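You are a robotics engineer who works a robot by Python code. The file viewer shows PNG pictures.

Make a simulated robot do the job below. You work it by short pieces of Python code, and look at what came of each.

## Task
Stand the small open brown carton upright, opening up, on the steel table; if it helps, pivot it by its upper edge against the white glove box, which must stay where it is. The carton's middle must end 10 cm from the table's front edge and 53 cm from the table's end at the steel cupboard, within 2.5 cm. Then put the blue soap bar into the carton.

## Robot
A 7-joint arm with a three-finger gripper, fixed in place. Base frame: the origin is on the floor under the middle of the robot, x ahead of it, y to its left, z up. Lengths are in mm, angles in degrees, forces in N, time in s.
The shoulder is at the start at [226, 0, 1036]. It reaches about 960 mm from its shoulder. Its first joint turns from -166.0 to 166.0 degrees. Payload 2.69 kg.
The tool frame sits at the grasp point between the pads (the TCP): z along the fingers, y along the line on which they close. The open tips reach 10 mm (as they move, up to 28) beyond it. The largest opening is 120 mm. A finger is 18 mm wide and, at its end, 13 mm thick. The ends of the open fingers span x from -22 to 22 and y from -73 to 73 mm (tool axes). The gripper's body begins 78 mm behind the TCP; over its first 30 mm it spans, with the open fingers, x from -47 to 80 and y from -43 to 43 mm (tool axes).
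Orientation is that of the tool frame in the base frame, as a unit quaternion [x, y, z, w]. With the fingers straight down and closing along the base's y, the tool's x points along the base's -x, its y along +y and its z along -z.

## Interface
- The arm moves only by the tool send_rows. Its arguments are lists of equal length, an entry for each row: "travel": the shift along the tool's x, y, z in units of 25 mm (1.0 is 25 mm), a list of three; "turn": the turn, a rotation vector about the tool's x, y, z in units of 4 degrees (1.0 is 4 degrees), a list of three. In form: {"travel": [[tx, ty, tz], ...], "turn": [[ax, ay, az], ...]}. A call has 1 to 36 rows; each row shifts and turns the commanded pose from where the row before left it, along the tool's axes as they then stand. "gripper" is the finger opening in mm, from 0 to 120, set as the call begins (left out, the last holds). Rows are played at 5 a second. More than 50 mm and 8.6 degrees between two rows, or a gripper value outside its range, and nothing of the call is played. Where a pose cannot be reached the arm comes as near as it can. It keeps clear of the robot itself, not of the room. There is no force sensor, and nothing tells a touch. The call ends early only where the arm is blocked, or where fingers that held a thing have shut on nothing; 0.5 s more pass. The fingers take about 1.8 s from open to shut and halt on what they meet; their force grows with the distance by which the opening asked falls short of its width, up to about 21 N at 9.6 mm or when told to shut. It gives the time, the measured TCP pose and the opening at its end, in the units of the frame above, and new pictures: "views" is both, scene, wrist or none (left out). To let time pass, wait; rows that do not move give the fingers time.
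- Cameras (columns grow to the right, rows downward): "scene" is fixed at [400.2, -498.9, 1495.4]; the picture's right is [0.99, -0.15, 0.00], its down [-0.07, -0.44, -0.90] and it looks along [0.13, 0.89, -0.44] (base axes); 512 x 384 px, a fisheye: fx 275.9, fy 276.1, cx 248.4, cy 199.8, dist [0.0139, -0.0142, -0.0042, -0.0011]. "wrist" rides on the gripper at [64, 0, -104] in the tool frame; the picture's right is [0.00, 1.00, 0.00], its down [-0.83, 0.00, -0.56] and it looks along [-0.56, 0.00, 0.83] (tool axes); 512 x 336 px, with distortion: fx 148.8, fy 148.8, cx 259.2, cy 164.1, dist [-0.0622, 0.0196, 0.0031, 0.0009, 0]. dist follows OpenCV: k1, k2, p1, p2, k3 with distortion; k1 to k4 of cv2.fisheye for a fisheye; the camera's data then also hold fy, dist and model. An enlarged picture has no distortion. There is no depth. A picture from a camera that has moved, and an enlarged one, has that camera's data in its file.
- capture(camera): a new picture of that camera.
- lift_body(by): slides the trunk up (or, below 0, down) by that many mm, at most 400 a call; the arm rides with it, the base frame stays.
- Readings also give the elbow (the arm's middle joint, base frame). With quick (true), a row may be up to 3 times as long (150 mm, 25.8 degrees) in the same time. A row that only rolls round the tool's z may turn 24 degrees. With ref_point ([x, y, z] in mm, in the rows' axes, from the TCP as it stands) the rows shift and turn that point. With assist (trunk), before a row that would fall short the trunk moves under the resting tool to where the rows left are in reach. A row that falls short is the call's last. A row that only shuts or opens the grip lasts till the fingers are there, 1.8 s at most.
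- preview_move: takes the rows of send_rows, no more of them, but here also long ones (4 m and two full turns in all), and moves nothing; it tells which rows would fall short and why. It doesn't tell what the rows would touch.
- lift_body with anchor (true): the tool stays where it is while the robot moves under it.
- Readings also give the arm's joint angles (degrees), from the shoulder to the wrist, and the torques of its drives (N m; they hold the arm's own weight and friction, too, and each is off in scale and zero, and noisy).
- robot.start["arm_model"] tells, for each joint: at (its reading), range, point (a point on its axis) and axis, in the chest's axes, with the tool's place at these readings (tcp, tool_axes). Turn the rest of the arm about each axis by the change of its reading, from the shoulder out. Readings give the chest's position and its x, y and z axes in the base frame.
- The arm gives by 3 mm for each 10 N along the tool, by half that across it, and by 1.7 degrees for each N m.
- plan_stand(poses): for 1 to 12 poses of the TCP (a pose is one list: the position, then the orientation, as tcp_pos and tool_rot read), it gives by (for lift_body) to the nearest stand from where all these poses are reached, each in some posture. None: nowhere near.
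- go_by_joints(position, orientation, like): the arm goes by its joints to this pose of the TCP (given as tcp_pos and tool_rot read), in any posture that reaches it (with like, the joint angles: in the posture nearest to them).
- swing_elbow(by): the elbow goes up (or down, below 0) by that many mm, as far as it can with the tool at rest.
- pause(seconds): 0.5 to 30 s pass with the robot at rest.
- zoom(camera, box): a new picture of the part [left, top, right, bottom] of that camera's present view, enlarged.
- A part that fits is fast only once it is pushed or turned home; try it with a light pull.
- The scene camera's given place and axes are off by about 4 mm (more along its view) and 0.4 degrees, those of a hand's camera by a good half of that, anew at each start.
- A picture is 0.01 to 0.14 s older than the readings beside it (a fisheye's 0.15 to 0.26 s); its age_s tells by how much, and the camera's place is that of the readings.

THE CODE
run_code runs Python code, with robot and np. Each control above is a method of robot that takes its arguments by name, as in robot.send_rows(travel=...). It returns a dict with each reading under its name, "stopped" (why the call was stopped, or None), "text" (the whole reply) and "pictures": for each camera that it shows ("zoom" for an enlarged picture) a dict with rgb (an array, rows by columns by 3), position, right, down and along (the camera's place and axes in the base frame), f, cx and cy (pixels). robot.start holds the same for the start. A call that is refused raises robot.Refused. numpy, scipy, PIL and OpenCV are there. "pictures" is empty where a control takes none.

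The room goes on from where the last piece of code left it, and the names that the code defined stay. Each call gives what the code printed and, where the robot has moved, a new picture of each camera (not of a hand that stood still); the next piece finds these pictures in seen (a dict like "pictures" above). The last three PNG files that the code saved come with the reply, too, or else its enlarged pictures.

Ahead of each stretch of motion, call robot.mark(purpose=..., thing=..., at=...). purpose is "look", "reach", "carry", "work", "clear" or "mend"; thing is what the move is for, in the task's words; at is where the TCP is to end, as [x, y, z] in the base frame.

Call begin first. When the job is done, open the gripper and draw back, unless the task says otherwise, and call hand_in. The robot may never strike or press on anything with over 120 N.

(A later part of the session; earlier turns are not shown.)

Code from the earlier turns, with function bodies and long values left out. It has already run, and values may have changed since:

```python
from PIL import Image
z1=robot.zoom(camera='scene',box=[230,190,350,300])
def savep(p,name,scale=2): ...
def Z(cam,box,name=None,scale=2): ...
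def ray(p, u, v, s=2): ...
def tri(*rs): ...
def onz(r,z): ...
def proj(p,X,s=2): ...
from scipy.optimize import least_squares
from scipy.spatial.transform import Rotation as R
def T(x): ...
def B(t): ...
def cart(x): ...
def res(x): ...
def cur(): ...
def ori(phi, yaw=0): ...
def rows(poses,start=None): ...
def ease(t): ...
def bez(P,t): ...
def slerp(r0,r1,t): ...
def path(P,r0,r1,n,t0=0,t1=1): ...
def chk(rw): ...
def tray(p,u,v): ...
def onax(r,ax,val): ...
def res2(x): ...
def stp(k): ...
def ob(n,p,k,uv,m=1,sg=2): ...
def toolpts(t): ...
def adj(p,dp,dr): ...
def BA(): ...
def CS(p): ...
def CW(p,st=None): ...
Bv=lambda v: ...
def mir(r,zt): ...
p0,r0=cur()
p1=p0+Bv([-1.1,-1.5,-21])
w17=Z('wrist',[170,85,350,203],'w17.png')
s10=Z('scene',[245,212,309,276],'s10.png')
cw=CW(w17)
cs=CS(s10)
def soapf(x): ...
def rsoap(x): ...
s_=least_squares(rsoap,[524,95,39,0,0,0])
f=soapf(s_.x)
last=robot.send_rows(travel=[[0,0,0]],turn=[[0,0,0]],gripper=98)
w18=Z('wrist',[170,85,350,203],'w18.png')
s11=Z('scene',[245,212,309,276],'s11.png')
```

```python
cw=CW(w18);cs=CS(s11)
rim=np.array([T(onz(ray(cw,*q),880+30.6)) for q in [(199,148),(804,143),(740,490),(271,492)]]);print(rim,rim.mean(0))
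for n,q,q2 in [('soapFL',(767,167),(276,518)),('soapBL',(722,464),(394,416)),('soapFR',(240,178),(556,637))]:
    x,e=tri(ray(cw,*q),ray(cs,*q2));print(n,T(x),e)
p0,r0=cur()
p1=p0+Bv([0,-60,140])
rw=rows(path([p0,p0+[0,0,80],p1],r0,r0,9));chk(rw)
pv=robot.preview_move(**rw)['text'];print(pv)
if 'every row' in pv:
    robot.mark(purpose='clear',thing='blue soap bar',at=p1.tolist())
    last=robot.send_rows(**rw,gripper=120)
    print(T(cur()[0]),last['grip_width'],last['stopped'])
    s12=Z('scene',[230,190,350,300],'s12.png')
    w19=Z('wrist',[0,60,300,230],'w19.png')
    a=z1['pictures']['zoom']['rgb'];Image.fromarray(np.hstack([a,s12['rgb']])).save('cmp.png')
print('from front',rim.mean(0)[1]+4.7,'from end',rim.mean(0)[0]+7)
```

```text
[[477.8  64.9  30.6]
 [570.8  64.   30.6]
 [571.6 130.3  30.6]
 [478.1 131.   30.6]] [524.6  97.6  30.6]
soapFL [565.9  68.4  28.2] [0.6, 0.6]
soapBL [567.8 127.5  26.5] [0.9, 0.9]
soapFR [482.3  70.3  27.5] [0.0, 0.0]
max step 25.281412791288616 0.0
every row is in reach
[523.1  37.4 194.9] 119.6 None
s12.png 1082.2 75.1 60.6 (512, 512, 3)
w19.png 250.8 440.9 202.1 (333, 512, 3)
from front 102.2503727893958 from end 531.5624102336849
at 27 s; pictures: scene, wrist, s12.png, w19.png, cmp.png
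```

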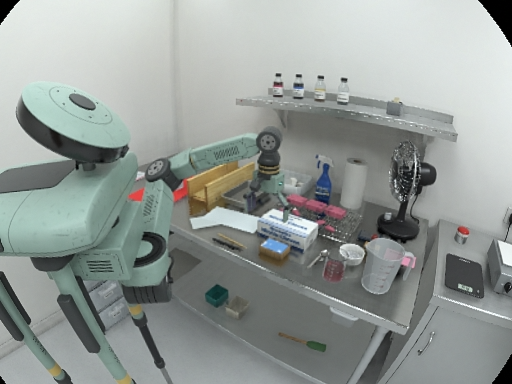

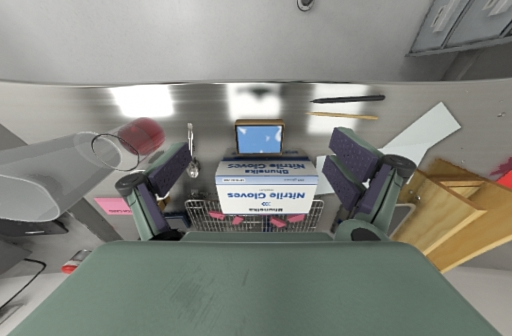

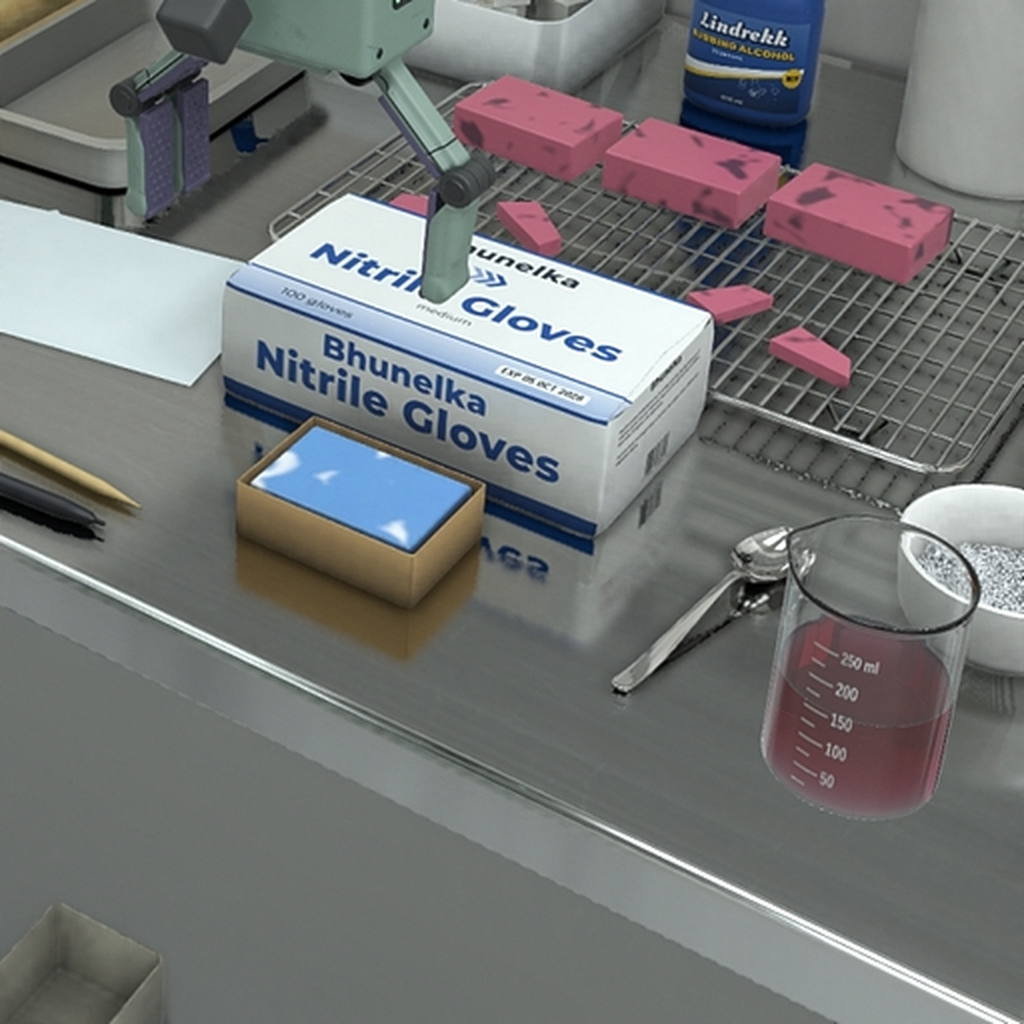

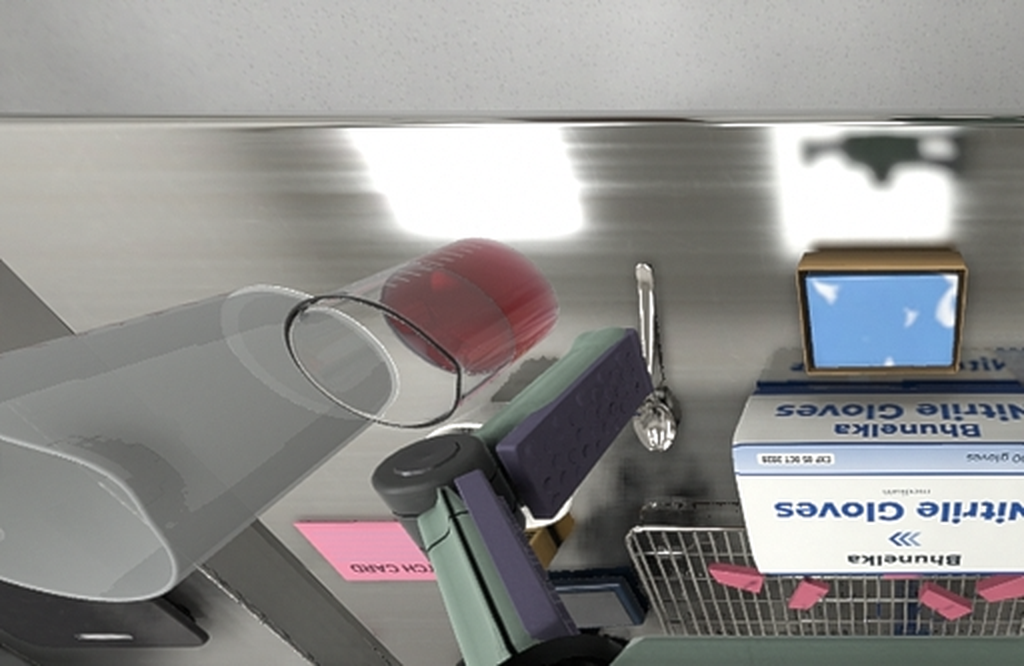

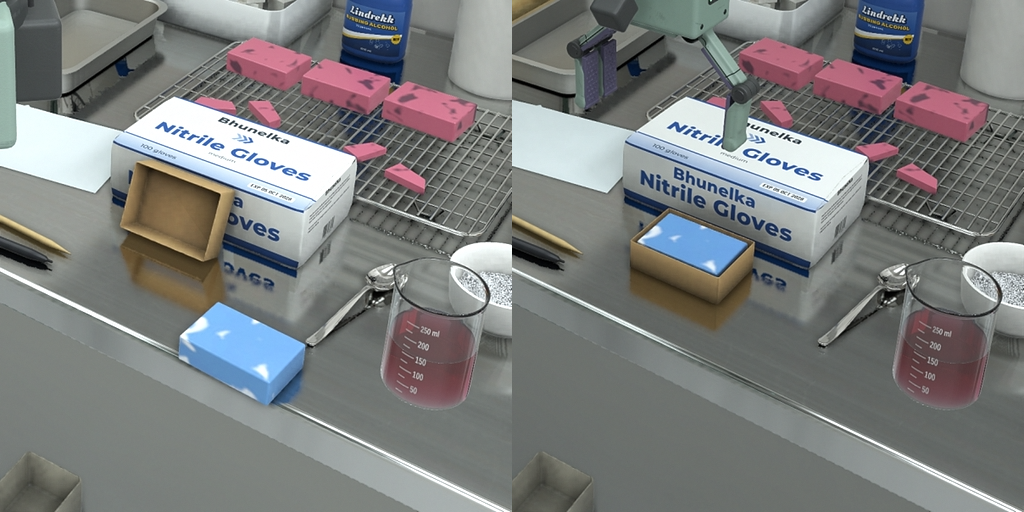

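Request:
hand_in()

```text
Handed in.
```

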